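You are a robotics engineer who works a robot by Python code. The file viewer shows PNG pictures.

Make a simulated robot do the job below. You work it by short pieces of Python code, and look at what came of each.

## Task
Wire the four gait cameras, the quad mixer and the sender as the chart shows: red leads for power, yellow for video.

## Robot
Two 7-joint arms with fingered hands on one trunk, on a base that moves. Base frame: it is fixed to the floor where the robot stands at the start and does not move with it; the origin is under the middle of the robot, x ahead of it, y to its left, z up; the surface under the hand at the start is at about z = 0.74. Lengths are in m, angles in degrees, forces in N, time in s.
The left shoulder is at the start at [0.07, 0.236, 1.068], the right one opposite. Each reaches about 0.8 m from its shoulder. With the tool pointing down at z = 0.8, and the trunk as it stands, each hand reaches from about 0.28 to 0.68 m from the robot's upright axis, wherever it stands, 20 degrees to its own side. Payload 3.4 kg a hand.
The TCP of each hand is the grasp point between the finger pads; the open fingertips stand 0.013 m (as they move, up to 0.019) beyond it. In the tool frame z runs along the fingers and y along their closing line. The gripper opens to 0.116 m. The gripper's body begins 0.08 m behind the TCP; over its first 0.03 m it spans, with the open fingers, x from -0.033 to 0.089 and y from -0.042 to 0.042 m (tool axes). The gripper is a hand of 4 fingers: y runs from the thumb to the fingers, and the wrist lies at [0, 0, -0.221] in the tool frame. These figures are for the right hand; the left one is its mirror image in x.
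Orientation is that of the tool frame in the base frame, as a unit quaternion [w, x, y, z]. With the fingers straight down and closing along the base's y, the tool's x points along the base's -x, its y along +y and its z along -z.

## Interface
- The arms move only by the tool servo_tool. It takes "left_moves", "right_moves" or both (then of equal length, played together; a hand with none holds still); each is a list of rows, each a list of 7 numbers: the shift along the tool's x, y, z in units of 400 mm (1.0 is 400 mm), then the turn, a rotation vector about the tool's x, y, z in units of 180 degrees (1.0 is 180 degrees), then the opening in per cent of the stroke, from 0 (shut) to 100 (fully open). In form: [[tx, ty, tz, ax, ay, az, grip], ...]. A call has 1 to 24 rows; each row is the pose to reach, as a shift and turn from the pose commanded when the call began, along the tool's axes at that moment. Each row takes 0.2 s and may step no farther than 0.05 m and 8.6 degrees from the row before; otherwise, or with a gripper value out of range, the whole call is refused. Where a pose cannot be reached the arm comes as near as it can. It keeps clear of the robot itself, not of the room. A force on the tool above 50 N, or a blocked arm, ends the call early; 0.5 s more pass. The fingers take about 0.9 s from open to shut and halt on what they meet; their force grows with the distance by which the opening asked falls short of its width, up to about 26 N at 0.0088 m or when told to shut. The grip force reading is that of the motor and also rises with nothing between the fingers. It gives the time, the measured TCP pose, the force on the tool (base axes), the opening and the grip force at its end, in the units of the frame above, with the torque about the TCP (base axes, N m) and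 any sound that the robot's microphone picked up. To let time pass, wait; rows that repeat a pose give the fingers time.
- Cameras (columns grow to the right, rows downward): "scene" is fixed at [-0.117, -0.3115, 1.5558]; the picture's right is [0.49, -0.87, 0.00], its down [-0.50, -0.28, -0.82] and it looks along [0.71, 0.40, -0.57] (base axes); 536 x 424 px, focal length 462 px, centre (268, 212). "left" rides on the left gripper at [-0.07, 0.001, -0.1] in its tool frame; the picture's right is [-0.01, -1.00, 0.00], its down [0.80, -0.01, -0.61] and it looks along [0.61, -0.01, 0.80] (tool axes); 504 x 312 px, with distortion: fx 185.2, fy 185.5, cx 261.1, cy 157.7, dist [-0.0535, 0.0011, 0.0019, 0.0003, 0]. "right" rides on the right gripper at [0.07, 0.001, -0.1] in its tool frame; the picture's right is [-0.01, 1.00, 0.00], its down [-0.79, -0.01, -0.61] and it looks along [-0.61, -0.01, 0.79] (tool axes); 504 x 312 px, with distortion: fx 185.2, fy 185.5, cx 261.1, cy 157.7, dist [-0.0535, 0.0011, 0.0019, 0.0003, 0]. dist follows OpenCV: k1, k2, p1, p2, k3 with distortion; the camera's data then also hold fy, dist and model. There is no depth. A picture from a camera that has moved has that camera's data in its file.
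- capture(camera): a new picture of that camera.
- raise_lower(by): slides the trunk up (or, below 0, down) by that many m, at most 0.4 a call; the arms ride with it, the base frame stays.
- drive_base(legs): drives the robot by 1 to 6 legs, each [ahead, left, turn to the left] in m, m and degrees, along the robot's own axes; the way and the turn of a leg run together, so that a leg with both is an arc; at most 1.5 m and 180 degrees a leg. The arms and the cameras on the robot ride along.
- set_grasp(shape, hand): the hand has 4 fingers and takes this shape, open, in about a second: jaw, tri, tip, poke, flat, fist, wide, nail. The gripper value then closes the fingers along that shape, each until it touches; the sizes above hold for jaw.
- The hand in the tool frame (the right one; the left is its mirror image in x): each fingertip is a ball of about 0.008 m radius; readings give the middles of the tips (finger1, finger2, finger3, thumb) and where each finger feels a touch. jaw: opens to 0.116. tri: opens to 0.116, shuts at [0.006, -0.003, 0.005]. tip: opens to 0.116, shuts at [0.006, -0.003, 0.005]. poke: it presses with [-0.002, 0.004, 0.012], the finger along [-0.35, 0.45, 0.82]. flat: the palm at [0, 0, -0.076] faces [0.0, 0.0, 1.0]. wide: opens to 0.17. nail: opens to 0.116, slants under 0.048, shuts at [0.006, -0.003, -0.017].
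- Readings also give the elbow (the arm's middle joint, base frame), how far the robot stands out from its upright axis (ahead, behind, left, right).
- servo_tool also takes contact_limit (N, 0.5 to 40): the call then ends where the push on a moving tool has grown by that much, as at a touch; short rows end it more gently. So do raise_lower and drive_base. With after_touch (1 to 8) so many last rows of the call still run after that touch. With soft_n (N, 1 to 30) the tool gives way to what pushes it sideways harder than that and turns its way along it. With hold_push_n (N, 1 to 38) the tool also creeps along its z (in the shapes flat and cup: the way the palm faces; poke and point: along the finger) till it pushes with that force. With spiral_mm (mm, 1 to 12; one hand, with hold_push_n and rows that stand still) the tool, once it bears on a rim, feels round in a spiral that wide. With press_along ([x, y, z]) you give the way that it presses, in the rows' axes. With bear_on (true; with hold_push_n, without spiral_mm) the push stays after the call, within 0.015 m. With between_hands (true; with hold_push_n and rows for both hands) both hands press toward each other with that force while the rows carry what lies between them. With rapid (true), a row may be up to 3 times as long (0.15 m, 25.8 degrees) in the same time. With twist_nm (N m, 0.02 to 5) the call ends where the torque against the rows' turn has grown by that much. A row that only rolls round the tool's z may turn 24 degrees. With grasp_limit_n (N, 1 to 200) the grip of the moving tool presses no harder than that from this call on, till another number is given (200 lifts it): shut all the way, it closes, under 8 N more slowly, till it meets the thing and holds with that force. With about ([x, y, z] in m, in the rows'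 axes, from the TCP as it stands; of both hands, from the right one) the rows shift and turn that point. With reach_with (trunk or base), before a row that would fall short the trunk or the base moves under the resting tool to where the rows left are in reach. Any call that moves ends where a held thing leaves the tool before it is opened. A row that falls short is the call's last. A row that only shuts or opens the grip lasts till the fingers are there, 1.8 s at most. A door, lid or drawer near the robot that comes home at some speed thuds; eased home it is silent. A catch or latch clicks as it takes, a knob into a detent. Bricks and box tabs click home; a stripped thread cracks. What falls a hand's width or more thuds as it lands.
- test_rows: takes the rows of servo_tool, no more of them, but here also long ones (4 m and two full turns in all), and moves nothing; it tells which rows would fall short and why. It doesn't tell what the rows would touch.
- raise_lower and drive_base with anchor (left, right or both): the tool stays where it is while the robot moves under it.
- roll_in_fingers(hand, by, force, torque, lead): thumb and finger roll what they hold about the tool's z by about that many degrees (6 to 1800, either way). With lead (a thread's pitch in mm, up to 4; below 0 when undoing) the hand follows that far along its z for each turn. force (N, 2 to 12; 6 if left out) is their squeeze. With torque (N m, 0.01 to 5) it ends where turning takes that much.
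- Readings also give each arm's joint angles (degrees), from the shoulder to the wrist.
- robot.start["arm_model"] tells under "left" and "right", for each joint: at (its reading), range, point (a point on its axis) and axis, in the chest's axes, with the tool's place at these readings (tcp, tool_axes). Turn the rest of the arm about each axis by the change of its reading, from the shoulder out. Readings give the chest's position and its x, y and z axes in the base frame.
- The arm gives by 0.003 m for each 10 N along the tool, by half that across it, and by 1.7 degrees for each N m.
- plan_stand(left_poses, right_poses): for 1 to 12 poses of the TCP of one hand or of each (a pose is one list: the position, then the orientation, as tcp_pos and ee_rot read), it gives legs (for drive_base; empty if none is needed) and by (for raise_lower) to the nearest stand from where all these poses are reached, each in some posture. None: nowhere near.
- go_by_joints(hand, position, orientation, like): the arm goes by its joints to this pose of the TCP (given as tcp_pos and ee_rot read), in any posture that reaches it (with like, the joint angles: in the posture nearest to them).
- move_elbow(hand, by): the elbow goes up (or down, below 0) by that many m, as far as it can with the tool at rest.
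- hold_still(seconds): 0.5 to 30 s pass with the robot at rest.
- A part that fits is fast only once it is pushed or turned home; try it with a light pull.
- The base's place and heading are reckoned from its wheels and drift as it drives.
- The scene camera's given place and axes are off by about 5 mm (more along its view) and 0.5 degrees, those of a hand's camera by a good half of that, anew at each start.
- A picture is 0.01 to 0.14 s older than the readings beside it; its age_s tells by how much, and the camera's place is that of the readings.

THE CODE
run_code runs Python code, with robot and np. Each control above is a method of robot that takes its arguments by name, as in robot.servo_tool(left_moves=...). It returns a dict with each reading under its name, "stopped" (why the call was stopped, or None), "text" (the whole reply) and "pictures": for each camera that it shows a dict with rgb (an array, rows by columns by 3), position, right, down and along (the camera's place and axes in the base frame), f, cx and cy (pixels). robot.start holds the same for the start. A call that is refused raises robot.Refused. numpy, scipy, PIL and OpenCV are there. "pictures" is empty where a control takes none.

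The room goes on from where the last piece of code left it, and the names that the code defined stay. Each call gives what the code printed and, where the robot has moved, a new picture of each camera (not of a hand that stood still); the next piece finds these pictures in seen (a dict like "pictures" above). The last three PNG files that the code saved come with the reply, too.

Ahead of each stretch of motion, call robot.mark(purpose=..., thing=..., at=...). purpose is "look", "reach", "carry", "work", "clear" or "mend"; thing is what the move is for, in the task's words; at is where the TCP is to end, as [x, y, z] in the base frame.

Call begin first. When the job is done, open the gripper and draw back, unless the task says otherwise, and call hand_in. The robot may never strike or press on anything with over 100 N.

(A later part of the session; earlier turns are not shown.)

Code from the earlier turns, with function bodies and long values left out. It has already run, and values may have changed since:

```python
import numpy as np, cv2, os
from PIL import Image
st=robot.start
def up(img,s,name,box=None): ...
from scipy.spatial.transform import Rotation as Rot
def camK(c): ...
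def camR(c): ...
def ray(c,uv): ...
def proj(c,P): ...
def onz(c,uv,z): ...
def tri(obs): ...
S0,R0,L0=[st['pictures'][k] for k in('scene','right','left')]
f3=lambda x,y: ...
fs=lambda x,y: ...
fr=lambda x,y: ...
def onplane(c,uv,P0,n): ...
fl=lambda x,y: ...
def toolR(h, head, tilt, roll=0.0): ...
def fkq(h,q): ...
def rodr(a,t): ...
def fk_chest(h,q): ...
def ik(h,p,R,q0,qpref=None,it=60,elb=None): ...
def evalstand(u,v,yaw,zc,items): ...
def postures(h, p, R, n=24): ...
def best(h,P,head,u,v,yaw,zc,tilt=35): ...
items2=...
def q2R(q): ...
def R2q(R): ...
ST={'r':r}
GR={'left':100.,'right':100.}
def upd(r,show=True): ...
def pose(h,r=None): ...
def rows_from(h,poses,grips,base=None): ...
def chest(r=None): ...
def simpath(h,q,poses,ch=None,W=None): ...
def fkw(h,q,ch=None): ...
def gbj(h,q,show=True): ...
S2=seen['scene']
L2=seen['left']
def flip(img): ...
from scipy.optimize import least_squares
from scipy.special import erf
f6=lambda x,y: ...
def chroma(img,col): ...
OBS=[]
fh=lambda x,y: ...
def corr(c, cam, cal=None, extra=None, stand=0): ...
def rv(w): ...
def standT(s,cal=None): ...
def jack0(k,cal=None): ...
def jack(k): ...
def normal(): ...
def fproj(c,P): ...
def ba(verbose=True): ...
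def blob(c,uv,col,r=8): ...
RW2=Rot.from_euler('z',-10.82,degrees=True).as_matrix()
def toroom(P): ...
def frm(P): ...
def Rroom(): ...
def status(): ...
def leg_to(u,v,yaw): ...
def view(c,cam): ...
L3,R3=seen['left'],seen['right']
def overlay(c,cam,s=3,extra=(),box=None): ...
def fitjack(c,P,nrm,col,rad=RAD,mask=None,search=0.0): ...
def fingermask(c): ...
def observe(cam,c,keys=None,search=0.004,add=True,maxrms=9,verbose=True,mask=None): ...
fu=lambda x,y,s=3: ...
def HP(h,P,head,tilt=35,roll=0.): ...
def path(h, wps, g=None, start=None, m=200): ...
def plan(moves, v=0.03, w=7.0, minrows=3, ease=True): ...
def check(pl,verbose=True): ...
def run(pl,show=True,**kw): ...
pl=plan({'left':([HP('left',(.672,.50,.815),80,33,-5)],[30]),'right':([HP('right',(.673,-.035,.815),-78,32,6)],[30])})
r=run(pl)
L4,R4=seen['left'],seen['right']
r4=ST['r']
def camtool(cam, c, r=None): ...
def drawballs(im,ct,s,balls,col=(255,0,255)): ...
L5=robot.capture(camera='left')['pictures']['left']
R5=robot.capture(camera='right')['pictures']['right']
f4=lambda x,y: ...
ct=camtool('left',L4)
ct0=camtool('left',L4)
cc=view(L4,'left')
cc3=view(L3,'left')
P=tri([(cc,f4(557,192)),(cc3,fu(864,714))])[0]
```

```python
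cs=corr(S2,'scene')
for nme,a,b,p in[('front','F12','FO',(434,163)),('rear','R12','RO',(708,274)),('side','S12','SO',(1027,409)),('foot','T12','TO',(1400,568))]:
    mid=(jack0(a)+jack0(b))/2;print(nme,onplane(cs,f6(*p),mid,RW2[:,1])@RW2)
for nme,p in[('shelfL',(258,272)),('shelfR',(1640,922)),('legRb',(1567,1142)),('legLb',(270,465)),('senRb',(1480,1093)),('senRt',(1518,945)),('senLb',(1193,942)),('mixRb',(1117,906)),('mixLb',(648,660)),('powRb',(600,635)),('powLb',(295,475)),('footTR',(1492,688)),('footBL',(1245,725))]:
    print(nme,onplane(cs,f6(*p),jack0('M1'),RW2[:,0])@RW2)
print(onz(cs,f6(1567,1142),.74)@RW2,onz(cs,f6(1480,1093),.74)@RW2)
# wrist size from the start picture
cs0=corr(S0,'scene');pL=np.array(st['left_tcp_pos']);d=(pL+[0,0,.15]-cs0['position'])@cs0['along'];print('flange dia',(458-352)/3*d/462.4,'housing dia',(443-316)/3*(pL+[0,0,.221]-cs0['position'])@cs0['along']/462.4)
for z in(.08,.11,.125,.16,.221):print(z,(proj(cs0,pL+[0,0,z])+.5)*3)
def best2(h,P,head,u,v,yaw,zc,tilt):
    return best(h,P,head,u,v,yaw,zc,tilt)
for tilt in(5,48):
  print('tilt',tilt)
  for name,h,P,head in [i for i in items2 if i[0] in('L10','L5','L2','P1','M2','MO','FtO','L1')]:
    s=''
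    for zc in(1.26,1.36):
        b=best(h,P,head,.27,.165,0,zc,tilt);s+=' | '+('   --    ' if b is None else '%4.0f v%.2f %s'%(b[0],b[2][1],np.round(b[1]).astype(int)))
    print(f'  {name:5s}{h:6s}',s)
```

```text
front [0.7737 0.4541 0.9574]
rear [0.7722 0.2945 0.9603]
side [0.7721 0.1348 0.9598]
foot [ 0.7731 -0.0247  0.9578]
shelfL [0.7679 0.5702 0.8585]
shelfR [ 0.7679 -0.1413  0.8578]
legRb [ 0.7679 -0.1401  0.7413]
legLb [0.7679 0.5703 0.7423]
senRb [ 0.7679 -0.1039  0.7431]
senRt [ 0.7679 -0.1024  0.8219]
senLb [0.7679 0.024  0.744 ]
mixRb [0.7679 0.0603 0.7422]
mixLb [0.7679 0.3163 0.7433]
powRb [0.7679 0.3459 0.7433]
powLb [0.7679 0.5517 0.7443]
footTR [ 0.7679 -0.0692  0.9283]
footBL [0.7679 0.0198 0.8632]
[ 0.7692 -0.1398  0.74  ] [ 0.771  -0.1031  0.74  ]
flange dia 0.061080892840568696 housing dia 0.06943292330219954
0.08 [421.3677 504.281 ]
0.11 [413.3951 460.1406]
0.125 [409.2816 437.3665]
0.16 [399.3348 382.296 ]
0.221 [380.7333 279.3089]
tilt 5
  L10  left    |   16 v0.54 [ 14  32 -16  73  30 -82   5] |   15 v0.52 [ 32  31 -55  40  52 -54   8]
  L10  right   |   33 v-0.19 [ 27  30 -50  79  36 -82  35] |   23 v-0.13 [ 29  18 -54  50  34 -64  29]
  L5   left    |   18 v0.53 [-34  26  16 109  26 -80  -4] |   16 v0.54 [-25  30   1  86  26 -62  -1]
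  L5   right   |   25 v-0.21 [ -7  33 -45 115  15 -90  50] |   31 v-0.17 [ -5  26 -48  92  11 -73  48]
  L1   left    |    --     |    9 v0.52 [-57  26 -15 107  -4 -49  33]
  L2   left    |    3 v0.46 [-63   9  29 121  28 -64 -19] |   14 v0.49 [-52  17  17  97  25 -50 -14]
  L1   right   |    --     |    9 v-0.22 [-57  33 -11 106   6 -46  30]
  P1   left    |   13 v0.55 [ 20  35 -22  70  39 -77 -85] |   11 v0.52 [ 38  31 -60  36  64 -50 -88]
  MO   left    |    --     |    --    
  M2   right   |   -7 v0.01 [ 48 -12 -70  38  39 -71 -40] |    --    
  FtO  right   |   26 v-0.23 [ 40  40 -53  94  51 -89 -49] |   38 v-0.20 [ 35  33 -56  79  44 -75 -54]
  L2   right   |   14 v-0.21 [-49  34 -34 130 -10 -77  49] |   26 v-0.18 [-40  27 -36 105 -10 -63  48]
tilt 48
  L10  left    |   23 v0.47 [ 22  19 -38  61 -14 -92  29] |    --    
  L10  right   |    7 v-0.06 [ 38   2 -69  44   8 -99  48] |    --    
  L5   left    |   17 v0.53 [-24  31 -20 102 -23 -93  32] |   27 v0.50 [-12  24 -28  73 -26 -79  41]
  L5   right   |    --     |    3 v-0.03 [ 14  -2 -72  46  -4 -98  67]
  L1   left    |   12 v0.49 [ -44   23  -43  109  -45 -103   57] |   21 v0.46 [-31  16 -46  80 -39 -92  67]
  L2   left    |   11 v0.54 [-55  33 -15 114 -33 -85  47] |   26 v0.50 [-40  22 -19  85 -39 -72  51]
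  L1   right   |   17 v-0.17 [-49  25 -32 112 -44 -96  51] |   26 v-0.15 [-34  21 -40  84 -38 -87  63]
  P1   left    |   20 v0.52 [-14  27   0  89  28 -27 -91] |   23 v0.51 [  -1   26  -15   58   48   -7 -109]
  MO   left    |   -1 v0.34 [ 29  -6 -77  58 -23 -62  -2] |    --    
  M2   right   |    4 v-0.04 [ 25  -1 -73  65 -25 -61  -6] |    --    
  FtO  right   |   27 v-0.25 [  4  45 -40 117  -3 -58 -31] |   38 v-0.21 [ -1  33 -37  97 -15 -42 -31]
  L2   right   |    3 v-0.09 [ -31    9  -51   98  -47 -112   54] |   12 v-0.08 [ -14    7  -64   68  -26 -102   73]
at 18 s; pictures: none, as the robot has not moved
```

```python
itemsA=[('L10','left',(.70,.51,.752),90),('L9','right',(.705,-.127,.752),-90),('L8','right',(.66,-.015,.752),-90),('L5','left',(.52,.56,.752),90),('L5','right',(.53,.02,.752),-90),('L2','left',(.36,.555,.752),90),('L1','left',(.33,.41,.752),90),('L1','right',(.33,-.15,.752),-90),('L2','right',(.36,0,.752),-90),
('P1','left',(.725,.529,.776),0),('MO','left',(.725,.086,.776),0),('M3','left',(.725,.17,.776),0),('FO','left',(.725,.432,.884),0),('SI','right',(.725,-.039,.776),0),('M2','right',(.725,.21,.776),0),('M12','right',(.725,.295,.776),0),('R12','right',(.725,.317,.884),0),('F12','right',(.725,.476,.884),0),('TO','right',(.725,-.046,.884),0)]
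for stand in[(.27,.165,0),(.30,.19,15)]:
    print(stand)
    for name,h,P,head in itemsA:
        s=''
        for zc in(1.14,1.22,1.32):
            b=best(h,P,head,*stand,zc,3);s+=' | '+('   --'+' '*36 if b is None else '%4.0f v%.2f %-32s'%(b[0],b[2][1],' '.join('%d'%x for x in b[1])))
        print(f'  {name:5s}{h:6s}',s)
def topdown(c,cam,u0,u1,v0,v1,z=.7445,res=.0005,cc=None):
    cc=cc or view(c,cam);U,V=np.meshgrid(np.arange(u1,u0,-res),np.arange(v1,v0,-res),indexing='ij')
    P=frm(np.c_[U.ravel(),V.ravel(),np.full(U.size,z)]);d=P-cc['position'];al=d@cc['along'];uv=fproj(cc,P)
    uv[(al<.01)|(np.hypot(d@cc['right'],d@cc['down'])>2.1*al)]=-50
    im=cv2.remap(c['rgb'],uv[:,0].reshape(U.shape).astype(np.float32),uv[:,1].reshape(U.shape).astype(np.float32),cv2.INTER_CUBIC)
    for u in np.arange(np.ceil(u0/.02)*.02,u1,.02):
        y=int(round((u1-u)/res));cv2.line(im,(0,y),(8,y),(0,255,255),1);cv2.putText(im,'%.2f'%u,(9,y+4),0,.35,(0,90,255),1)
        for v in np.arange(np.ceil(v0/.02)*.02,v1,.02):cv2.circle(im,(int(round((v1-v)/res)),y),1,(0,90,255),-1)
    for v in np.arange(np.ceil(v0/.04)*.04,v1,.04):
        x=int(round((v1-v)/res));cv2.putText(im,'%.2f'%v,(x-14,12),0,.35,(0,90,255),1)
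    return im
Image.fromarray(np.vstack([topdown(L3,'left',.5,.78,.36,.64,res=.0004),topdown(R3,'right',.5,.78,-.2,.08,res=.0004)])).save('t.png')
```

```text
(0.27, 0.165, 0)
  L10  left    |    9 v0.56 10 36 -10 101 35 -103 14         |   15 v0.54 8 32 -13 89 30 -91 10            |   23 v0.51 11 26 -19 67 26 -73 6           
  L9   right   |   21 v-0.27 26 49 -39 102 51 -93 34          |   32 v-0.25 22 44 -43 91 45 -83 30           |   39 v-0.21 22 34 -48 69 40 -68 25          
  L8   right   |   12 v-0.22 22 36 -43 112 40 -103 48         |   23 v-0.20 18 33 -46 100 33 -91 44          |   31 v-0.17 16 25 -50 80 28 -75 39          
  L5   left    |   12 v0.53 -35 25 25 131 32 -102 -1         |   22 v0.52 -34 23 18 119 26 -89 -3          |   19 v0.53 -29 27 6 98 25 -70 0            
  L5   right   |    4 v-0.21 0 34 -42 135 24 -110 56          |   19 v-0.20 -5 33 -44 122 17 -96 52          |   33 v-0.18 -5 27 -47 101 12 -79 49         
  L2   left    |    --                                     |    0 v0.43 -66 4 30 132 27 -71 -18          |    8 v0.46 -57 11 19 110 23 -57 -13        
  L1   left    |    --                                     |    --                                     |    6 v0.53 -60 28 -16 117 -4 -55 35        
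  L1   right   |    --                                     |    5 v-0.35 -50 91 -41 139 -2 -51 92         |    3 v-0.08 -63 0 11 116 9 -53 -10          
  L2   right   |    --                                     |    6 v-0.22 -49 35 -36 138 -10 -82 50        |   23 v-0.19 -43 28 -36 115 -9 -68 48        
  P1   left    |    2 v0.58 14 43 -11 97 44 -99 -75          |    7 v0.57 12 39 -16 87 40 -87 -79          |   15 v0.54 15 32 -22 67 37 -71 -84         
  MO   left    |    0 v0.35 54 -4 -70 67 45 -93 -25          |   -4 v0.33 48 -8 -71 54 40 -82 -30          |    --                                    
  M3   left    |   16 v0.43 49 11 -66 85 46 -96 -27          |   13 v0.41 42 8 -67 74 39 -86 -32           |    5 v0.37 39 0 -69 50 36 -69 -39          
  FO   left    |    0 v0.58 33 42 -24 109 54 -115 -54        |    7 v0.55 21 35 -21 105 41 -107 -62        |   16 v0.54 15 31 -24 94 34 -92 -67         
  SI   right   |   21 v-0.24 38 42 -51 103 53 -93 -44         |   31 v-0.22 32 38 -54 93 46 -83 -47          |   35 v-0.19 29 30 -57 73 41 -69 -53         
  M2   right   |    6 v-0.05 51 1 -67 75 44 -95 -26           |    3 v-0.04 44 -1 -67 63 37 -85 -31          |   -9 v0.02 42 -13 -70 32 37 -64 -40        
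  M12  right   |  -12 v0.03 56 -17 -70 51 44 -89 -27         |    --                                     |    --                                    
  R12  right   |  -16 v0.05 69 -20 -68 53 54 -99 -23         |  -17 v0.06 61 -21 -70 46 47 -90 -26         |    --                                    
  F12  right   |    --                                     |    --                                     |    --                                    
  TO   right   |    9 v-0.25 50 46 -48 110 65 -105 -40        |   18 v-0.25 40 44 -50 105 56 -96 -43         |   31 v-0.23 32 40 -53 94 47 -84 -48         
(0.3, 0.19, 15)
  L10  left    |    9 v0.56 24 21 -28 94 27 -106 12          |   16 v0.54 20 18 -28 82 22 -93 9            |   19 v0.52 23 14 -35 58 22 -73 7           
  L9   right   |   24 v-0.28 1 95 -38 120 72 -58 49           |   35 v-0.27 -18 72 -18 108 56 -65 42         |   56 v-0.23 -6 56 -32 88 47 -58 35          
  L8   right   |   12 v-0.25 -14 58 -13 132 46 -93 56         |   24 v-0.23 -12 53 -24 119 37 -82 53         |   45 v-0.20 -7 44 -34 99 30 -69 49          
  L5   left    |    6 v0.57 -18 33 0 130 29 -105 6           |   12 v0.55 -20 29 -5 117 22 -92 2           |   18 v0.53 -16 25 -11 97 17 -75 0          
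  L5   right   |    --                                     |    9 v-0.22 -37 42 -23 135 13 -85 58         |   31 v-0.19 -30 36 -31 113 9 -70 57         
  L2   left    |    --                                     |    9 v0.44 -57 10 16 134 17 -78 -18         |   17 v0.46 -49 15 7 112 14 -63 -14         
  L1   left    |    --                                     |    4 v0.57 -56 44 -28 140 -5 -75 37         |   17 v0.53 -47 34 -31 117 -6 -62 32        
  L1   right   |    --                                     |    0 v-0.29 -66 88 -50 131 -33 -50 128       |    --                                    
  L2   right   |    --                                     |    --                                     |    0 v-0.16 -65 19 -20 116 -16 -52 52       
  P1   left    |    2 v0.58 31 27 -31 91 38 -101 -75         |    7 v0.57 26 24 -32 81 33 -90 -79          |   16 v0.54 27 17 -35 59 29 -72 -85         
  MO   left    |    --                                     |    --                                     |    --                                    
  M3   left    |   -6 v0.41 52 -10 -74 68 45 -93 -32         |   -9 v0.39 46 -14 -75 56 39 -82 -37         |    --                                    
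  FO   left    |    0 v0.58 47 23 -43 101 50 -115 -54        |    7 v0.56 35 20 -40 97 37 -107 -62         |   17 v0.53 27 17 -40 85 29 -93 -67         
  SI   right   |   20 v-0.27 10 79 -35 124 64 -75 -32         |   30 v-0.25 5 68 -38 113 53 -70 -36          |   49 v-0.22 6 55 -45 95 44 -61 -41          
  M2   right   |   14 v-0.08 38 27 -58 105 44 -101 -14        |   24 v-0.07 31 24 -59 95 36 -91 -19          |   23 v-0.04 27 17 -61 76 30 -75 -25         
  M12  right   |   15 v0.00 45 11 -63 89 43 -100 -12         |   14 v0.01 39 8 -64 79 35 -89 -17           |    7 v0.04 34 1 -66 56 30 -73 -23          
  R12  right   |    5 v0.03 60 8 -63 91 55 -109 -5           |   13 v0.02 50 7 -64 87 46 -102 -10          |   10 v0.03 41 5 -65 75 36 -90 -16          
  F12  right   |    --                                     |    --                                     |    --                                    
  TO   right   |   12 v-0.28 30 91 -38 131 83 -81 -33         |   17 v-0.27 14 84 -36 126 70 -74 -33         |   29 v-0.26 5 70 -37 114 55 -69 -36
at 18 s; pictures: t.png
```

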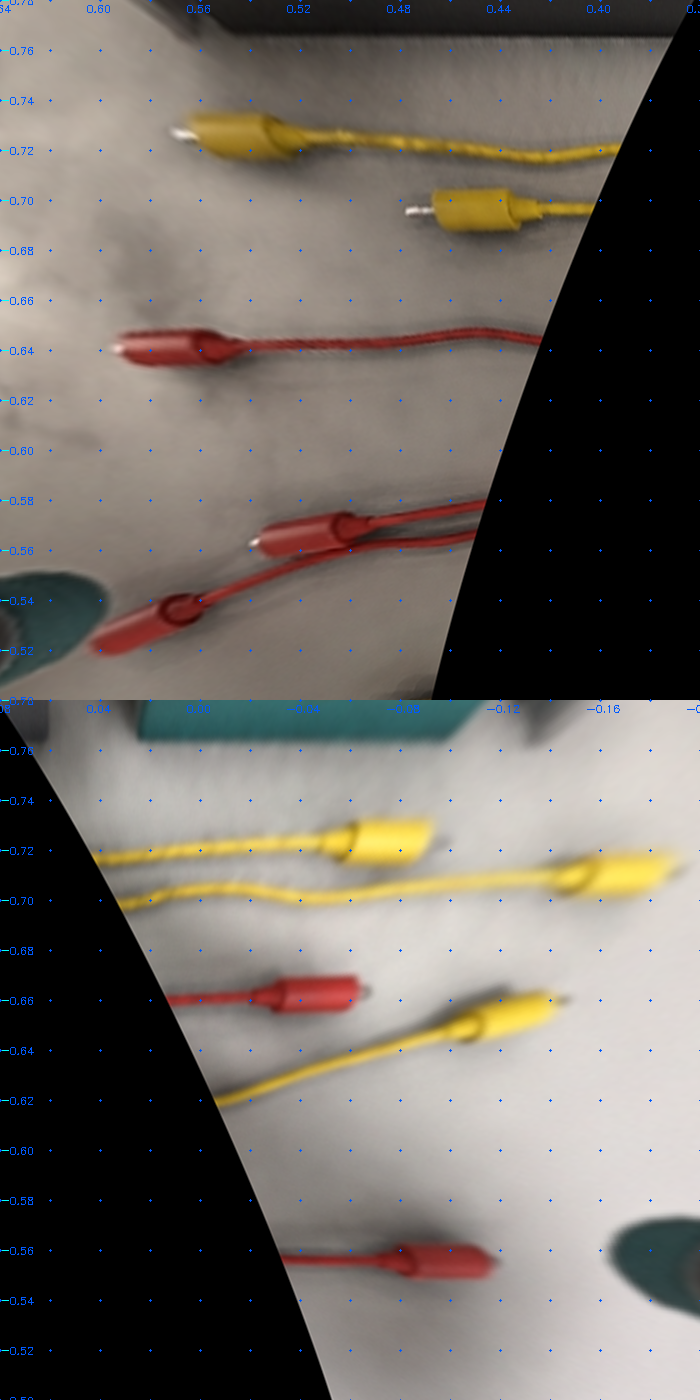

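```python
def sdpoly(pts,poly):
    a=poly;b=np.roll(poly,-1,0);e=b-a;w=pts[:,None,:]-a[None];t=np.clip((w*e).sum(2)/((e*e).sum(1)+1e-12),0,1)
    d=np.linalg.norm(w-t[...,None]*e,axis=2).min(1);cr=e[None,:,0]*w[...,1]-e[None,:,1]*w[...,0]
    return np.where((cr>=0).all(1)|(cr<=0).all(1),-d,d)
from scipy.spatial import ConvexHull
TH=np.linspace(0,2*np.pi,20,endpoint=False)
DIM=dict(r=.0075,L=.029,r0=.005,r1=.0036,Lr=.011)
def ringpts(Pc,a,r_):
    e1=np.cross(a,[0.01,0.02,1.]);e1/=np.linalg.norm(e1);e2=np.cross(a,e1);return Pc+r_*(np.cos(TH)[:,None]*e1+np.sin(TH)[:,None]*e2)
def hulls(cc,F,a,D=None):
    D=D or DIM;out=[];b=.0008
    for sec in([(0,D['r']-b),(b,D['r']),(D['L']-b,D['r']),(D['L'],D['r']-b)],[(D['L'],D['r0']),(D['L']+D['Lr'],D['r1'])]):
        uv=fproj(cc,np.vstack([ringpts(F-a*s,a,r_) for s,r_ in sec]));out.append(uv[ConvexHull(uv).vertices])
    return out
def colscore(img,col):
    im=img.astype(float);return chroma(img,col)/(im.max(2)+25)
def prepfit(cc,F,a,col,occl=None,margin=5):
    hs=hulls(cc,F,a);H,W=cc['rgb'].shape[:2];al=np.vstack(hs);x0,y0=np.maximum(np.floor(al.min(0)-margin-1).astype(int),0);x1,y1=np.minimum(np.ceil(al.max(0)+margin+1).astype(int),[W-1,H-1])
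    X,Y=np.meshgrid(np.arange(x0,x1+1),np.arange(y0,y1+1));pts=np.c_[X.ravel(),Y.ravel()].astype(float)
    sd=np.minimum(sdpoly(pts,hs[0]),sdpoly(pts,hs[1]));cab=fproj(cc,np.array([F-a*(DIM['L']+DIM['Lr']),F-a*(DIM['L']+DIM['Lr']+.006)]))
    pr=cc['f']*.006/np.linalg.norm(F-a*.04-cc['position'])
    ok=(np.abs(sd)<margin)&(np.linalg.norm(pts-cab[1],axis=1)>pr)
    if occl is not None:ok&=~occl[Y.ravel(),X.ravel()]
    val=colscore(cc['rgb'],col)[Y.ravel(),X.ravel()];return pts[ok],val[ok],sd[ok]
def silres(cc,F,a,pts,val,blur,D=None,grow=0):
    hs=hulls(cc,F,a,D);sd=np.minimum(sdpoly(pts,hs[0]),sdpoly(pts,hs[1]))-grow;m=.5-.5*erf(sd/blur/1.414)
    lo,hi=np.percentile(val,[25,85]);return m-np.clip((val-lo)/(hi-lo),-.05,1.05)
BL={'left':.8,'right':1.2,'scene':.7}
ZT=0.740
def fittable(views,uv0,head,col,freeD=False,z=None):
    # views: [(cam,c)], uv0: room (u,v) of the body's middle. returns front-face point (base), axis
    x=np.array([uv0[0],uv0[1],np.radians(head),0.3]+([DIM['r'],DIM['L'],ZT+DIM['r']] if freeD else []))
    def un(x):
        D=dict(DIM)
        if freeD:D['r'],D['L']=x[4],x[5]
        a=Rroom()@np.array([np.cos(x[2]),np.sin(x[2]),0]);return frm([x[0],x[1],x[6] if freeD else (z or ZT+DIM['r'])])+a*D['L']/2,a,D
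    cs_=[(cam,view(c,cam)) for cam,c in views]
    for mg in(8,5,4):
        F,a,D=un(x);pp=[prepfit(cc,F,a,col,margin=mg) for cam,cc in cs_]
        def res(x):
            F,a,D=un(x);return np.concatenate([silres(cc,F,a,p[0],p[1],BL[cam]*(2 if mg==8 else 1),D,x[3]) for (cam,cc),p in zip(cs_,pp)]+[[(x[3]-.3)*(20 if freeD else 2)]])
        s=least_squares(res,x,x_scale=[.001,.001,.03,.3]+[.001]*(3*freeD),loss='soft_l1',f_scale=.15,diff_step=None,max_nfev=25);x=s.x
    F,a,D=un(x);print('  plug mid (%.4f, %.4f) head %.1f grow %.2f rms %.3f'%(x[0],x[1],np.degrees(x[2]),x[3],np.sqrt(np.mean(s.fun**2))),x[4:])
    return F,a
def drawplug(cc,F,a,s=8,half=36,pin=.013,ctr=None):
    c0=ctr if ctr is not None else fproj(cc,F-a*.012)[0];x0=int(round(c0[0]))-half;y0=int(round(c0[1]))-half
    pad=cv2.copyMakeBorder(cc['rgb'],200,200,200,200,cv2.BORDER_CONSTANT);im=cv2.resize(pad[y0+200:y0+200+2*half,x0+200:x0+200+2*half],None,fx=s,fy=s,interpolation=cv2.INTER_CUBIC)
    T=lambda uv:np.round(((uv-[x0,y0]+.5)*s-.5)*8).astype(np.int32)
    for hl in hulls(cc,F,a):cv2.polylines(im,[T(hl)],True,(0,255,255),1,cv2.LINE_AA,3)
    cv2.polylines(im,[T(fproj(cc,np.array([F,F+a*pin])))],False,(255,0,255),1,cv2.LINE_AA,3)
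    return flip(im)
F,a=fittable([('left',L3)],(.695,.447),90,'y');t1=drawplug(view(L3,'left'),F,a)
F,a=fittable([('left',L3),('left',L2)],(.695,.447),90,'y',True)
F,a=fittable([('right',R3),('right',R4)],(.661,-.042),-90,'r',True);t2=drawplug(view(R4,'right'),F,a)
FL,aL=fittable([('left',L3)],(.724,.54),90,'y');t3=drawplug(view(L3,'left'),FL,aL)
FR,aR=fittable([('right',R3),('right',R4)],(.723,-.069),-90,'y');t4=drawplug(view(R4,'right'),FR,aR)
Image.fromarray(np.vstack([np.hstack([t1,t2]),np.hstack([t3,t4])])).save('t.png')
```

```text
plug mid (0.6942, 0.4467) head 91.1 grow -0.49 rms 0.124 []
  plug mid (0.6945, 0.4468) head 91.1 grow 0.30 rms 0.180 [0.0068 0.0284 0.7469]
  plug mid (0.6651, -0.0518) head -88.7 grow 0.30 rms 0.158 [0.0069 0.0283 0.7382]
  plug mid (0.7230, 0.5378) head 89.4 grow -0.27 rms 0.084 []
  plug mid (0.7229, -0.0707) head -90.1 grow -0.49 rms 0.197 []
at 18 s; pictures: t.png
```

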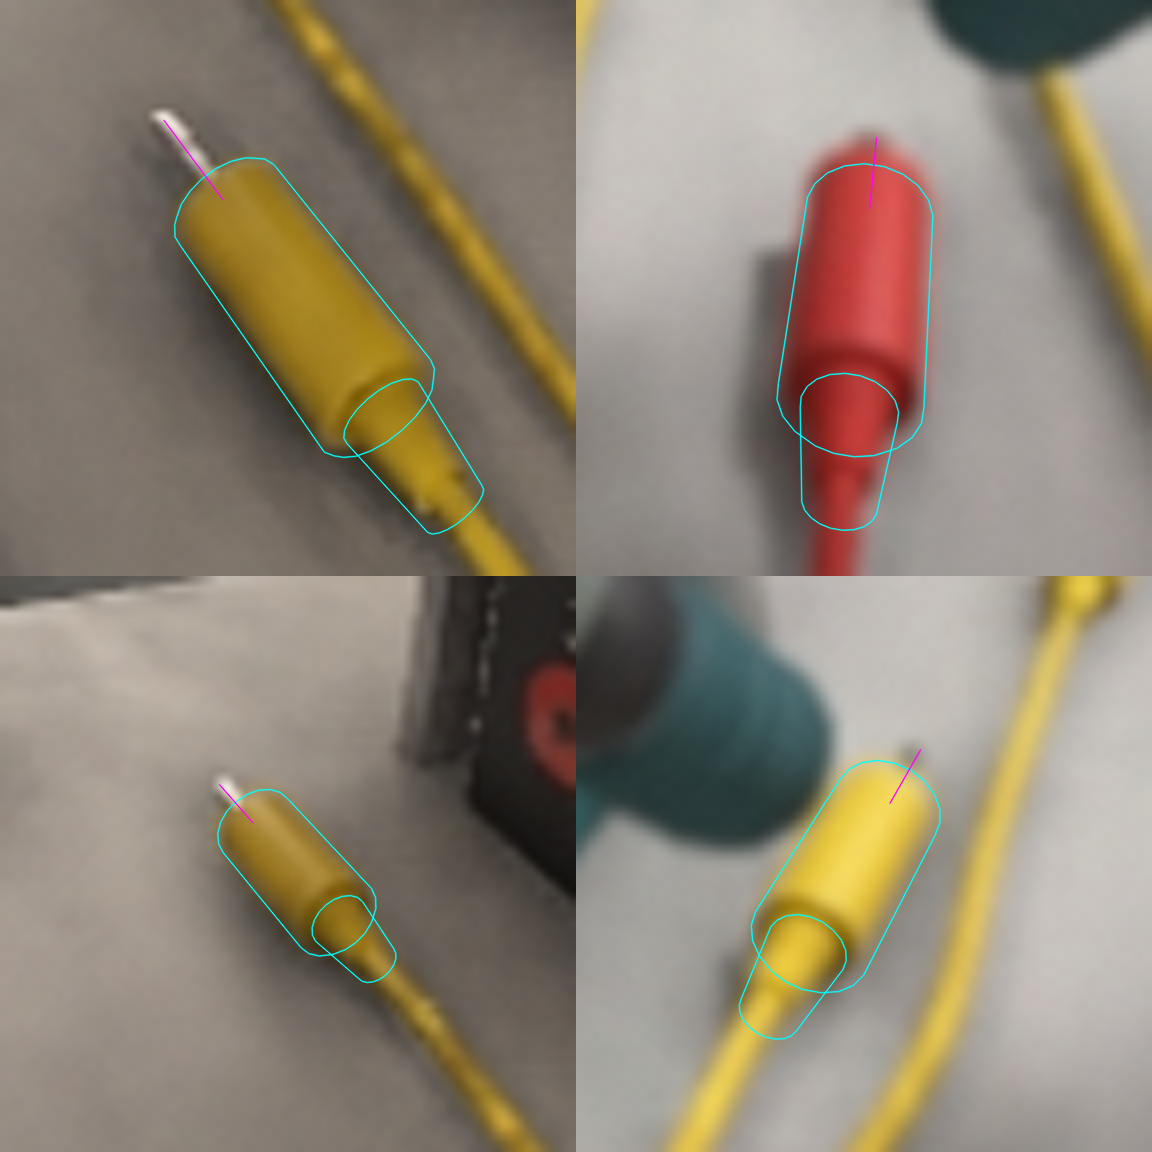

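```python
DIM.update(r=.007,L=.029,r0=.0047,r1=.003,Lr=.0095)
PIN={'left':np.array([.019,0,.005]),'right':np.array([-.019,0,.005])}
def PP(h,P,head,tilt=3.,roll=0.):
    # tool pose that puts the middle of the front finger pair at room point P
    R=Rroom()@toolR(h,head,tilt,roll);return frm(P)-R@PIN[h],R
def tips(h,r=None):
    r=r or ST['r'];p,R=pose(h,r);return toroom(p+np.array(r[h+'_fingertips'])@R.T)
dl=lambda z,u=.676:PP('left',(u,.538,z),90,0,3.5)
dr=lambda z,u=.676:PP('right',(u,-.069,z),-90,0,-3.5)
print(toolR('left',90,0,3.5)[:,2],toolR('right',-90,0,-3.5)[:,2])
pl=plan({'left':([dl(.781)],[100]),'right':([dr(.781)],[100])})
if check(pl):
    robot.mark(purpose="reach",thing="first yellow lead, fingertips behind its plugs",at=[float(x) for x in dr(.754)[0]])
    run(pl);print(tips('left'),tips('right'))
```

```text
[-0.061   0.     -0.9981] [-0.061  -0.     -0.9981]
  sim left 7 rows end q [  5  24  -1  90  24 -98   0] margins [ 65  47 126  38 140  17 159] err 0.0000 elbow v 0.51..0.51 zmin 1.01
  sim right 7 rows end q [   6   15  -17   96   18 -101   19] margins [ 72  38 107  43 146   9 145] err 0.0000 elbow v -0.14..-0.13 zmin 1.00
t 20.0 stopped: None | base [0.3015, 0.111, -10.4] chest [0.301, 0.1102, 1.2573] {"left joints allow a turn about the tool's z of": [190.0, -170.0], "right joints allow a turn about the tool's z of": [100.0, -220.0]}
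  left uvz [0.677  0.5196 0.7847] q [  4  24  -1  90  24 -97   0] elb [0.387 0.508 1.012] F [ 0.2 -0.2 -0.3] open 0.1154 gf 0.0
  right uvz [ 0.6764 -0.0495  0.7839] q [   6   15  -16   96   18 -100   19] elb [ 0.396 -0.139  0.996] F [-0.5 -0.3  0.7] open 0.1151 gf 0.1
  miss left [ 0.7  0.6 -1.3] mm [-0.1  0.2  0.2]
  miss right [ 0.1  0.5 -2.1] mm [ 0.4  0.  -0.3]
[[0.7426 0.5003 0.7768]
 [0.7423 0.539  0.7771]
 [0.6106 0.5389 0.7835]
 [0.6111 0.5008 0.7845]] [[ 0.7429 -0.0306  0.7767]
 [ 0.7429 -0.0688  0.776 ]
 [ 0.6103 -0.0677  0.783 ]
 [ 0.6111 -0.0294  0.7835]]
at 20 s; pictures: scene, right, left
```

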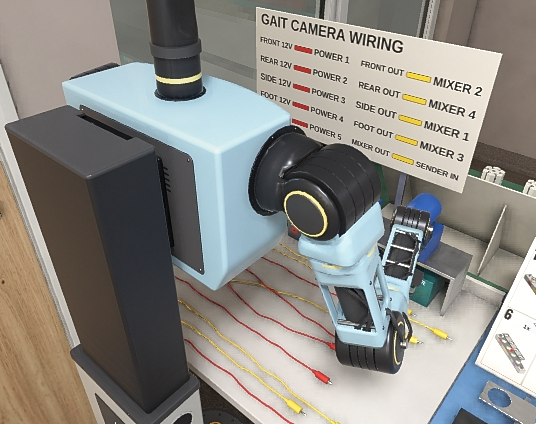

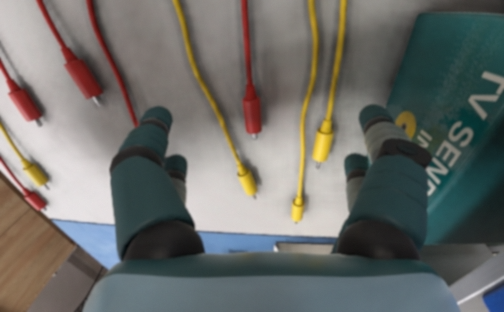

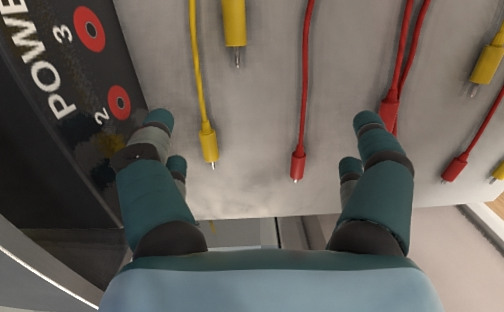

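```python
L6,R6=seen['left'],seen['right']
observe('left',L6,maxrms=12);observe('right',R6)
FL,aL=fittable([('left',L6)],(.723,.538),90,'y');t1=drawplug(view(L6,'left'),FL,aL)
FR,aR=fittable([('right',R6)],(.723,-.07),-90,'y');t2=drawplug(view(R6,'right'),FR,aR)
for c in(R3,R4,R6):fittable([('right',c)],(.661,-.042),-90,'r')
for c in(L3,L4,L6):fittable([('left',c)],(.694,.447),90,'y')
for c in(L3,L6):fittable([('left',c)],(.641,.57),90,'r')
Image.fromarray(np.hstack([t1,t2])).save('t.png')
```

```text
left P2 d [0.1 1.6] amp 95 rms 8.0 rad 0.0105 hole 120 OK
   left P3 d [0.6 1.6] amp 113 rms 11.1 rad 0.0105 hole 138 OK
   right SI d [2.9 2.2] amp 70 rms 18.4 rad 0.0083 hole 28 
  plug mid (0.7238, 0.5403) head 89.8 grow 0.01 rms 0.068 []
  plug mid (0.7242, -0.0708) head -91.0 grow -0.06 rms 0.073 []
  plug mid (0.6611, -0.0427) head -88.6 grow -0.33 rms 0.073 []
  plug mid (0.6638, -0.0447) head -89.0 grow -0.24 rms 0.075 []
  plug mid (0.6639, -0.0436) head -88.3 grow -0.21 rms 0.079 []
  plug mid (0.6945, 0.4467) head 91.1 grow 0.05 rms 0.104 []
  plug mid (0.6940, 0.4473) head 91.0 grow -0.10 rms 0.076 []
  plug mid (0.6949, 0.4478) head 91.2 grow -0.00 rms 0.068 []
  plug mid (0.6400, 0.5648) head 91.5 grow -0.19 rms 0.136 []
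  plug mid (0.6400, 0.5671) head 91.7 grow -0.12 rms 0.074 []
at 20 s; pictures: t.png
```

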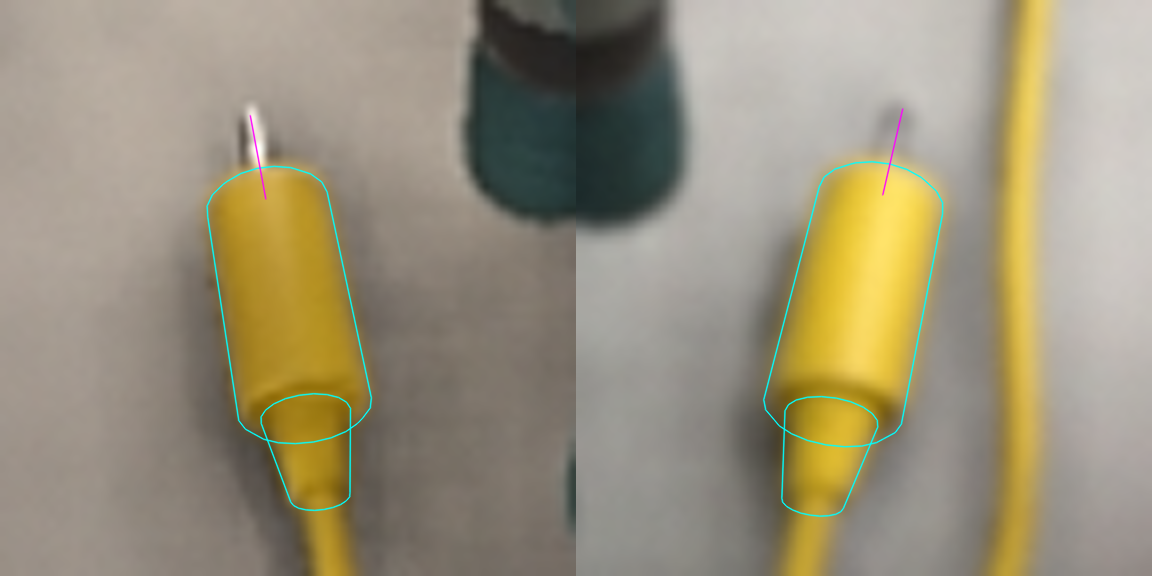

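```python
for o_ in OBS:
    if o_['c'] is R3 or o_['c'] is L3:o_['sig']=2.0
def cat(*pls):
    return {h:(sum([list(p[h][0]) for p in pls],[]),np.concatenate([p[h][1] for p in pls])) for h in pls[0]}
def direct(moves):
    return {h:(list(ps),np.array(g,float)) for h,(ps,g) in moves.items()}
seq=[(.772,.676),(.760,.676),(.7538,.676),(.7538,.675),(.7538,.668),(.7538,.659),(.7538,.652),(.7538,.650),(.757,.651),(.768,.654),(.781,.657)]
mv={'left':([dl(*s) for s in seq],[100]*len(seq)),'right':([dr(*s) for s in seq],[100]*len(seq))}
for k,(u,z,g,tl,ro) in enumerate([(.660,.787,82,.6,2.8),(.666,.788,62,1.2,2.1),(.675,.786,42,1.8,1.4),(.685,.782,25,2.4,.7),(.694,.778,18,3,0),(.699,.776,18,3,0)]):
    f=(k+1)/6
    mv['left'][0].append(PP('left',(u,.538-.005*f,z),90,tl,ro));mv['right'][0].append(PP('right',(u,-.069+.005*f,z),-90,tl,-ro));mv['left'][1].append(g);mv['right'][1].append(g)
pl=direct(mv)
if check(pl):
    robot.mark(purpose="work",thing="first yellow lead: draw its plugs clear of the rack so the fingers fit",at=[float(x) for x in pl['right'][0][-1][0]])
    run(pl);print(tips('left'),tips('right'))
```

```text
sim left 17 rows end q [  7  23  -4  88  20 -93   2] margins [ 65  46 143  48 139  17 170] err 0.0000 elbow v 0.50..0.51 zmin 1.01
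  sim right 17 rows end q [  9  14 -20  92  13 -97  20] margins [ 67  37 127  43 147  13 152] err 0.0000 elbow v -0.14..-0.13 zmin 0.99
t 24.1 stopped: None | base [0.3015, 0.111, -10.4] chest [0.3011, 0.1102, 1.2573] {"left joints allow a turn about the tool's z of": [200.0, -160.0], "right joints allow a turn about the tool's z of": [100.0, -220.0]}
  left uvz [0.6978 0.5142 0.78  ] q [  6  23  -4  89  20 -94   3] elb [0.393 0.506 1.01 ] F [-0.7 -0.7  0.1] open 0.0207 gf 0.0
  right uvz [ 0.6992 -0.0455  0.7824] q [  9  14 -20  93  13 -97  20] elb [ 0.409 -0.134  0.998] F [ 0.  -0.1 -0.1] open 0.0213 gf 0.1
  miss left [-1.2  0.5  0. ] mm [0.1 0.1 0.2]
  miss right [ 0.2 -0.8  2.4] mm [-0.2 -0.  -0. ]
[[0.7125 0.4956 0.7759]
 [0.7127 0.533  0.7787]
 [0.6831 0.5334 0.7785]
 [0.6822 0.4953 0.7755]] [[ 0.7149 -0.0263  0.7783]
 [ 0.7165 -0.0644  0.7808]
 [ 0.6823 -0.0642  0.7795]
 [ 0.6844 -0.0269  0.7793]]
at 24 s; pictures: scene, right, left
```

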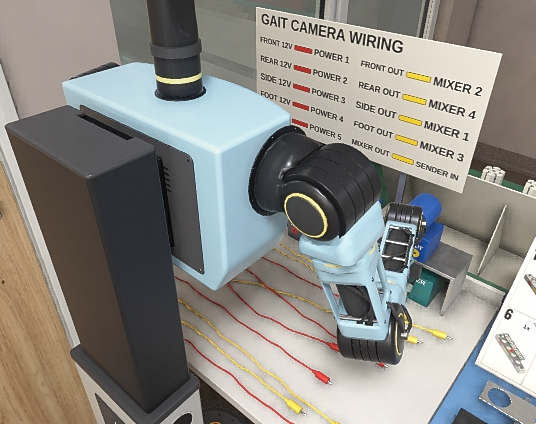

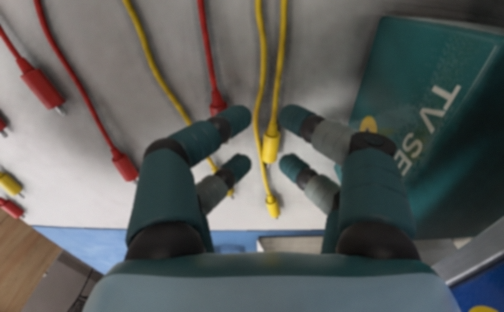

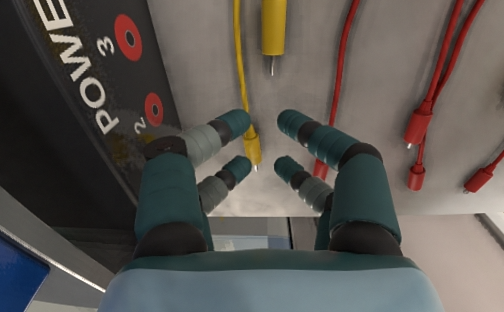

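```python
L7,R7=seen['left'],seen['right'];r7=ST['r']
print(r7['left_fingertips'],r7['right_fingertips'])
def occl_fingers(c,grow=2):
    im=cv2.GaussianBlur(c['rgb'],(0,0),.6).astype(float);m=(im[...,1]>im[...,0]*1.12)&(im[...,2]>im[...,0]*1.08)&(im.max(2)<140)
    return cv2.dilate(m.astype(np.uint8),np.ones((2*grow+1,2*grow+1),np.uint8))>0
_pf=prepfit
def prepfit(cc,F,a,col,occl=None,margin=5): return _pf(cc,F,a,col,occl_fingers(cc,1) if occl is None else occl,margin)
FL,aL=fittable([('left',L7)],(.708,.539),90,'y');FR,aR=fittable([('right',R7)],(.703,-.07),-90,'y')
def tile(h,c,F,a,r=None,s=7,half=55):
    cc=view(c,h);p,R=pose(h,r);r=r or ST['r'];ctr=np.array([261,140.]);im=flip(drawplug(cc,F,a,s,half,ctr=ctr))
    for t_ in r[h+'_fingertips']:
        P=p+R@np.array(t_);uv=fproj(cc,ringpts(P,(P-cc['position'])/np.linalg.norm(P-cc['position']),.008))
        cv2.polylines(im,[np.round(((uv-(ctr-half)+.5)*s-.5)*8).astype(np.int32)],True,(255,0,255),1,cv2.LINE_AA,3)
    return flip(im)
Image.fromarray(np.hstack([tile('left',L7,FL,aL),tile('right',R7,FR,aR)])).save('t.png')
```

```text
[[-0.0189, 0.0146, 0.0031], [0.0186, 0.015, 0.0023], [0.0191, -0.0146, 0.0026], [-0.0191, -0.0157, 0.0035]] [[0.0194, 0.0157, 0.003], [-0.0187, 0.0173, 0.0027], [-0.0185, -0.0169, 0.0039], [0.0188, -0.0148, 0.0021]]
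  plug mid (0.7072, 0.5375) head 96.0 grow -0.19 rms 0.125 []
  plug mid (0.7020, -0.0730) head -97.7 grow 0.27 rms 0.232 []
at 24 s; pictures: t.png
```

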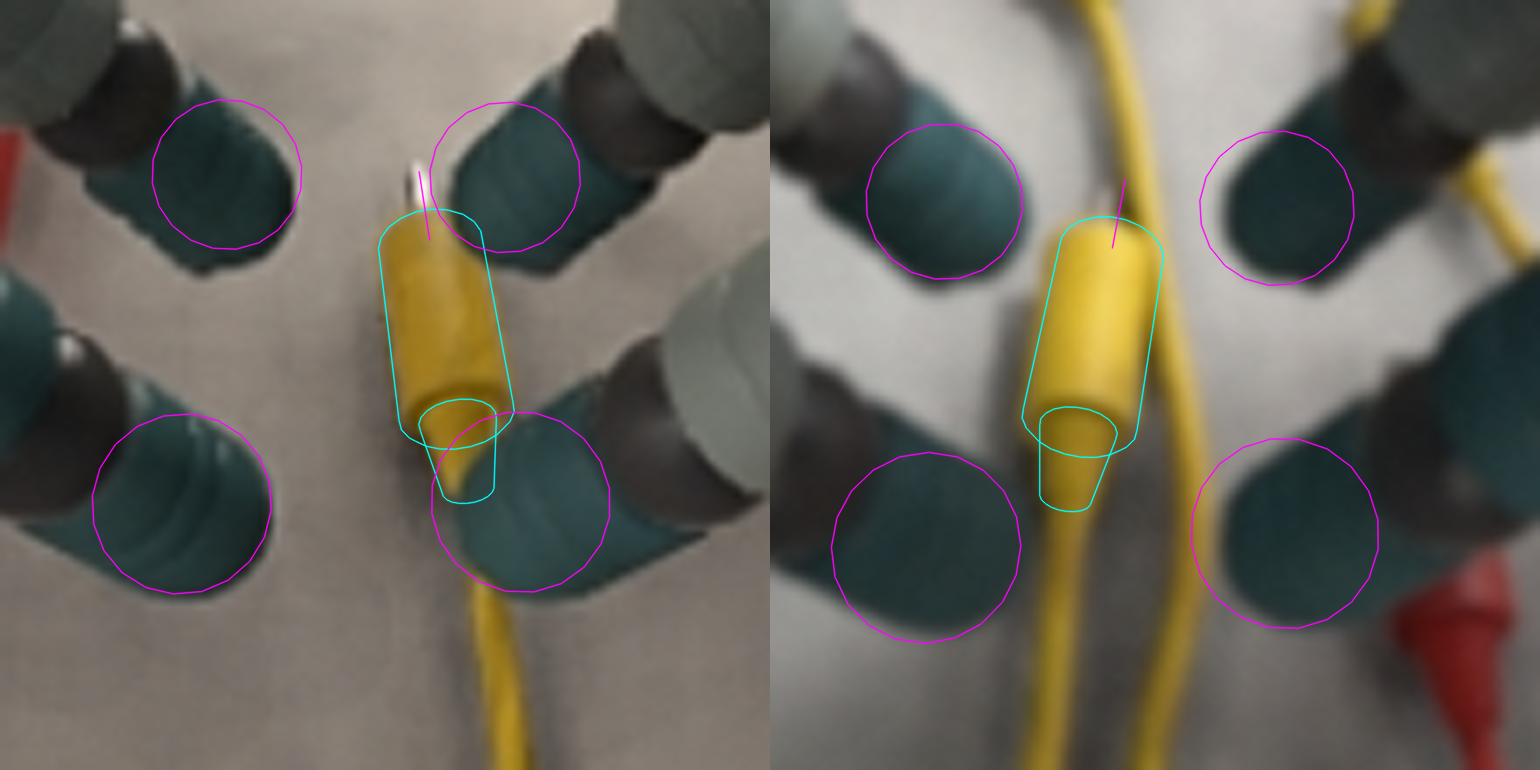

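```python
def snap(*cams):
    out={}
    for cam in cams:
        r_=robot.capture(camera=cam);out[cam]=r_['pictures'][cam]
        if 'left_tcp_pos' in r_: ST['r']=r_
    return out
r_=robot.capture(camera='left');print(r_['text'])
```

```text
taken
at 24 s; pictures: none, as the robot has not moved
```

```python
r=upd(robot.hold_still(seconds=0.5));print(r['left_fingertips'],r['right_fingertips'])
c=robot.capture(camera='left')['pictures']['left'];print(c['position']-L7['position'])
c=robot.capture(camera='right')['pictures']['right'];print(c['position']-R7['position'])
print(view(c,'right')['position'],camtool('right',c)['position'],camtool('right',R7,r7)['position'],camtool('right',R4,r4)['position'])
```

```text
t 24.6 stopped: None | base [0.3015, 0.111, -10.4] chest [0.3012, 0.1102, 1.2573] {'left_mean force': [-0.06, -0.12, 0.11], 'right_mean force': [0.14, -0.29, 0.06]}
  left uvz [0.6978 0.5141 0.7799] q [  6  23  -4  89  20 -94   3] elb [0.393 0.506 1.01 ] F [-0.7  0.5 -0.9] open 0.0208 gf 0.1
  right uvz [ 0.6993 -0.0455  0.7823] q [  9  14 -20  93  13 -97  20] elb [ 0.409 -0.134  0.998] F [-0.5 -0.1 -0.2] open 0.0203 gf 0.0
[[-0.0198, 0.0185, 0.0054], [0.0189, 0.0185, 0.0048], [0.0185, -0.0179, 0.0051], [-0.0186, -0.0176, 0.0045]] [[0.0193, 0.0173, 0.0041], [-0.0191, 0.0187, 0.0047], [-0.0188, -0.018, 0.0052], [0.0192, -0.018, 0.0055]]
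[ 0.     -0.0001 -0.0001]
[ 0.0001  0.     -0.0001]
[ 0.6944 -0.0986  0.8778] [ 0.0672 -0.0025 -0.0994] [ 0.0672 -0.0025 -0.0994] [ 0.0681 -0.0017 -0.0997]
at 25 s; pictures: scene
```

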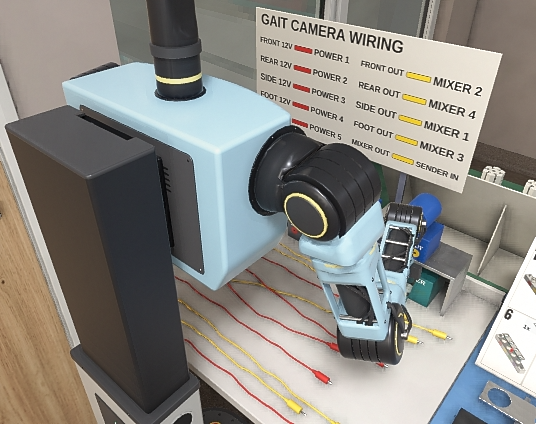

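```python
for h,lst in(('left',[(L0,st),(L4,r4),(L7,r7)]),('right',[(R0,st),(R4,r4),(R7,r7)])):
    for c,r_ in lst:
        p,R=pose(h,r_);print(h,(c['position']-p)@R,np.degrees(Rot.from_matrix(R.T@camR(c)).as_rotvec()),'FK-read',(fkw(h,r_[h+'_joint angles'],chest(r_))[0]-p)@R)
for h,lst in(('left',[L4,L6,L7]),('right',[R4,R6,R7])):
    c0,r0=(L0,st) if h=='left' else (R0,st);p,R=pose(h,r0);Rm=R.T@camR(c0);pm=np.array([-.07 if h=='left' else .07,.001,-.1])
    for c in lst:
        Rt=camR(c)@Rm.T;print(h,toroom(c['position']-Rt@pm))
```

```text
left [-0.0693 -0.0005 -0.0994] [-29.0568  29.3901 -87.0369] FK-read [ 0.0033  0.0006 -0.0007]
left [-0.0699  0.0009 -0.0979] [-29.3255  29.4578 -87.0324] FK-read [-0.0009 -0.0008 -0.0003]
left [-0.07    0.0012 -0.0991] [-29.0429  29.5043 -86.9689] FK-read [-0.0005 -0.0011 -0.0012]
right [ 0.0701  0.0014 -0.0983] [-29.1764 -29.5167  87.0133] FK-read [ 0.0025  0.0001 -0.0001]
right [ 0.0702  0.0008 -0.0996] [-29.1599 -29.5927  87.1025] FK-read [-0.0001 -0.0017  0.0005]
right [ 0.0693 -0.     -0.0993] [-29.1621 -29.5445  86.9437] FK-read [-0.0002 -0.0022  0.0009]
left [0.6734 0.4998 0.8158]
left [0.6777 0.5206 0.7856]
left [0.6979 0.5144 0.7792]
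right [ 0.6737 -0.0345  0.8148]
right [ 0.6762 -0.0494  0.7853]
right [ 0.6981 -0.0463  0.7817]
at 25 s; pictures: none, as the robot has not moved
```

```python
def line(h,wps,g=None):
    return (wps,[GR[h] if g is None else g]*len(wps))
gl=lambda z:PP('left',(.7065,.530,z),90,2,-3)
gr=lambda z:PP('right',(.7032,-.0645,z),-90,2,0)
zs=[.771,.765,.759,.754,.751,.7493,.7493]
pl=direct({'left':line('left',[gl(z+.0005) for z in zs]),'right':line('right',[gr(z) for z in zs])})
robot.mark(purpose="reach",thing="first yellow lead, both plugs",at=[float(x) for x in gr(.749)[0]])
r=run(pl,contact_limit=4);print(tips('left'),tips('right'));print(r['text'])
```

```text
t 26.4 stopped: None | base [0.3015, 0.111, -10.4] chest [0.3002, 0.1102, 1.2574] {'left_touch': [None, None, None, [-0.0229, -0.0191, 0.0128]], 'right_touch': [[0.0231, 0.0205, 0.0141], None, None, [0.0226, -0.0194, 0.0144]], "left joints allow a turn about the tool's z of": [200.0, -160.0], "right joints allow a turn about the tool's z of": [110.0, -220.0]}
  left uvz [0.7066 0.5115 0.7553] q [  5  22  -4  85  20 -86   2] elb [0.389 0.499 1.009] F [-0.7  1.1  3.5] open 0.0211 gf 0.0
  right uvz [ 0.702  -0.0442  0.754 ] q [  9  13 -20  87  14 -92  19] elb [ 0.408 -0.131  1.   ] F [ 0.9 -0.1  2.7] open 0.0209 gf 0.0
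  miss left [0.4 0.7 1.2] mm [ 0.4 -0.4 -0.1]
  miss right [-1.2  1.1  0.4] mm [-0.   0.1  0.1]
[[0.7255 0.4919 0.7502]
 [0.7254 0.5306 0.7524]
 [0.6891 0.5302 0.7499]
 [0.6894 0.4931 0.749 ]] [[ 0.721  -0.0256  0.7488]
 [ 0.7207 -0.0634  0.75  ]
 [ 0.6834 -0.0636  0.7495]
 [ 0.6839 -0.0252  0.7478]]
time: 26.4
left_tcp_pos: [0.7922, 0.3759, 0.7553]
left_ee_rot: [0.01, 0.768, 0.639, 0.035]
left_contact_force: [-0.5, 1.2, 3.5]
left_moment: [-0.05, 0.09, -0.02]
left_opening: 0.0211
left_grasp_force: 0.0
left_shape: tip
left_fingertips: [[-0.0198, 0.0185, 0.0054], [0.0189, 0.0185, 0.0048], [0.0185, -0.0179, 0.0051], [-0.0186, -0.0176, 0.0045]]
left_touch: [-, -, -, [-0.0229, -0.0191, 0.0128]]
left_joint angles: [5.3, 22.1, -4.0, 84.9, 19.9, -85.8, 1.6]
left_elbow: [0.4777, 0.4216, 1.0088]
right_tcp_pos: [0.6866, -0.1697, 0.754]
right_ee_rot: [0.011, 0.768, 0.64, -0.014]
right_contact_force: [0.9, -0.3, 2.7]
right_moment: [0.05, -0.06, 0.03]
right_opening: 0.0209
right_grasp_force: 0.0
right_shape: tip
right_fingertips: [[0.0187, 0.0191, 0.0045], [-0.0191, 0.0187, 0.0047], [-0.0192, -0.0186, 0.0052], [0.0192, -0.018, 0.0055]]
right_touch: [[0.0231, 0.0205, 0.0141], -, -, [0.0226, -0.0194, 0.0144]]
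right_joint angles: [9.1, 13.2, -19.6, 86.9, 13.5, -91.7, 18.6]
right_elbow: [0.3821, -0.2013, 1.0]
left joints allow a turn about the tool's z of: [200.0, -160.0]
right joints allow a turn about the tool's z of: [110.0, -220.0]
trunk travel left (down, up): [-0.765, 0.175]
robot x, y, heading: [0.3015, 0.111, -10.4]
stands out: [0.494, 0.263, 0.398, 0.354]
chest position: [0.3002, 0.1102, 1.2574]
chest axes: [[0.9845, -0.1754, -0.0012], [0.1754, 0.9845, -0.0003], [0.0012, 0.0, 1.0]]
at 26 s; pictures: scene, right, left
```

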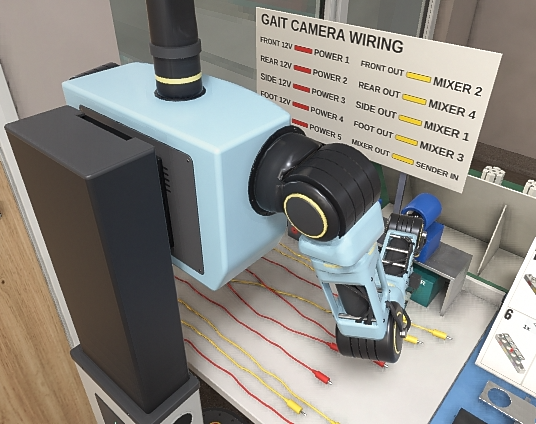

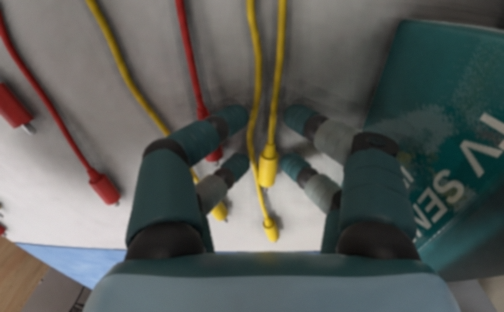

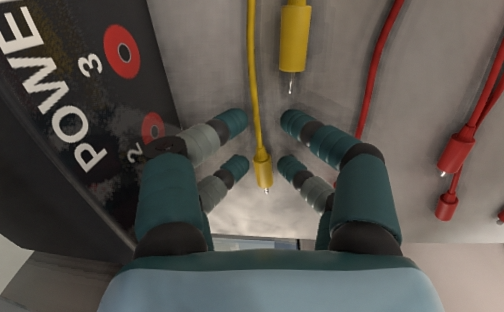

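```python
L8,R8=seen['left'],seen['right'];r8=ST['r']
FL,aL=fittable([('left',L8)],(.708,.539),94,'y');FR,aR=fittable([('right',R8)],(.704,-.072),-92,'y')
Image.fromarray(np.hstack([tile('left',L8,FL,aL),tile('right',R8,FR,aR)])).save('t.png')
```

```text
plug mid (0.7072, 0.5395) head 96.5 grow -0.05 rms 0.102 []
  plug mid (0.7021, -0.0718) head -97.7 grow 0.17 rms 0.230 []
at 26 s; pictures: t.png
```

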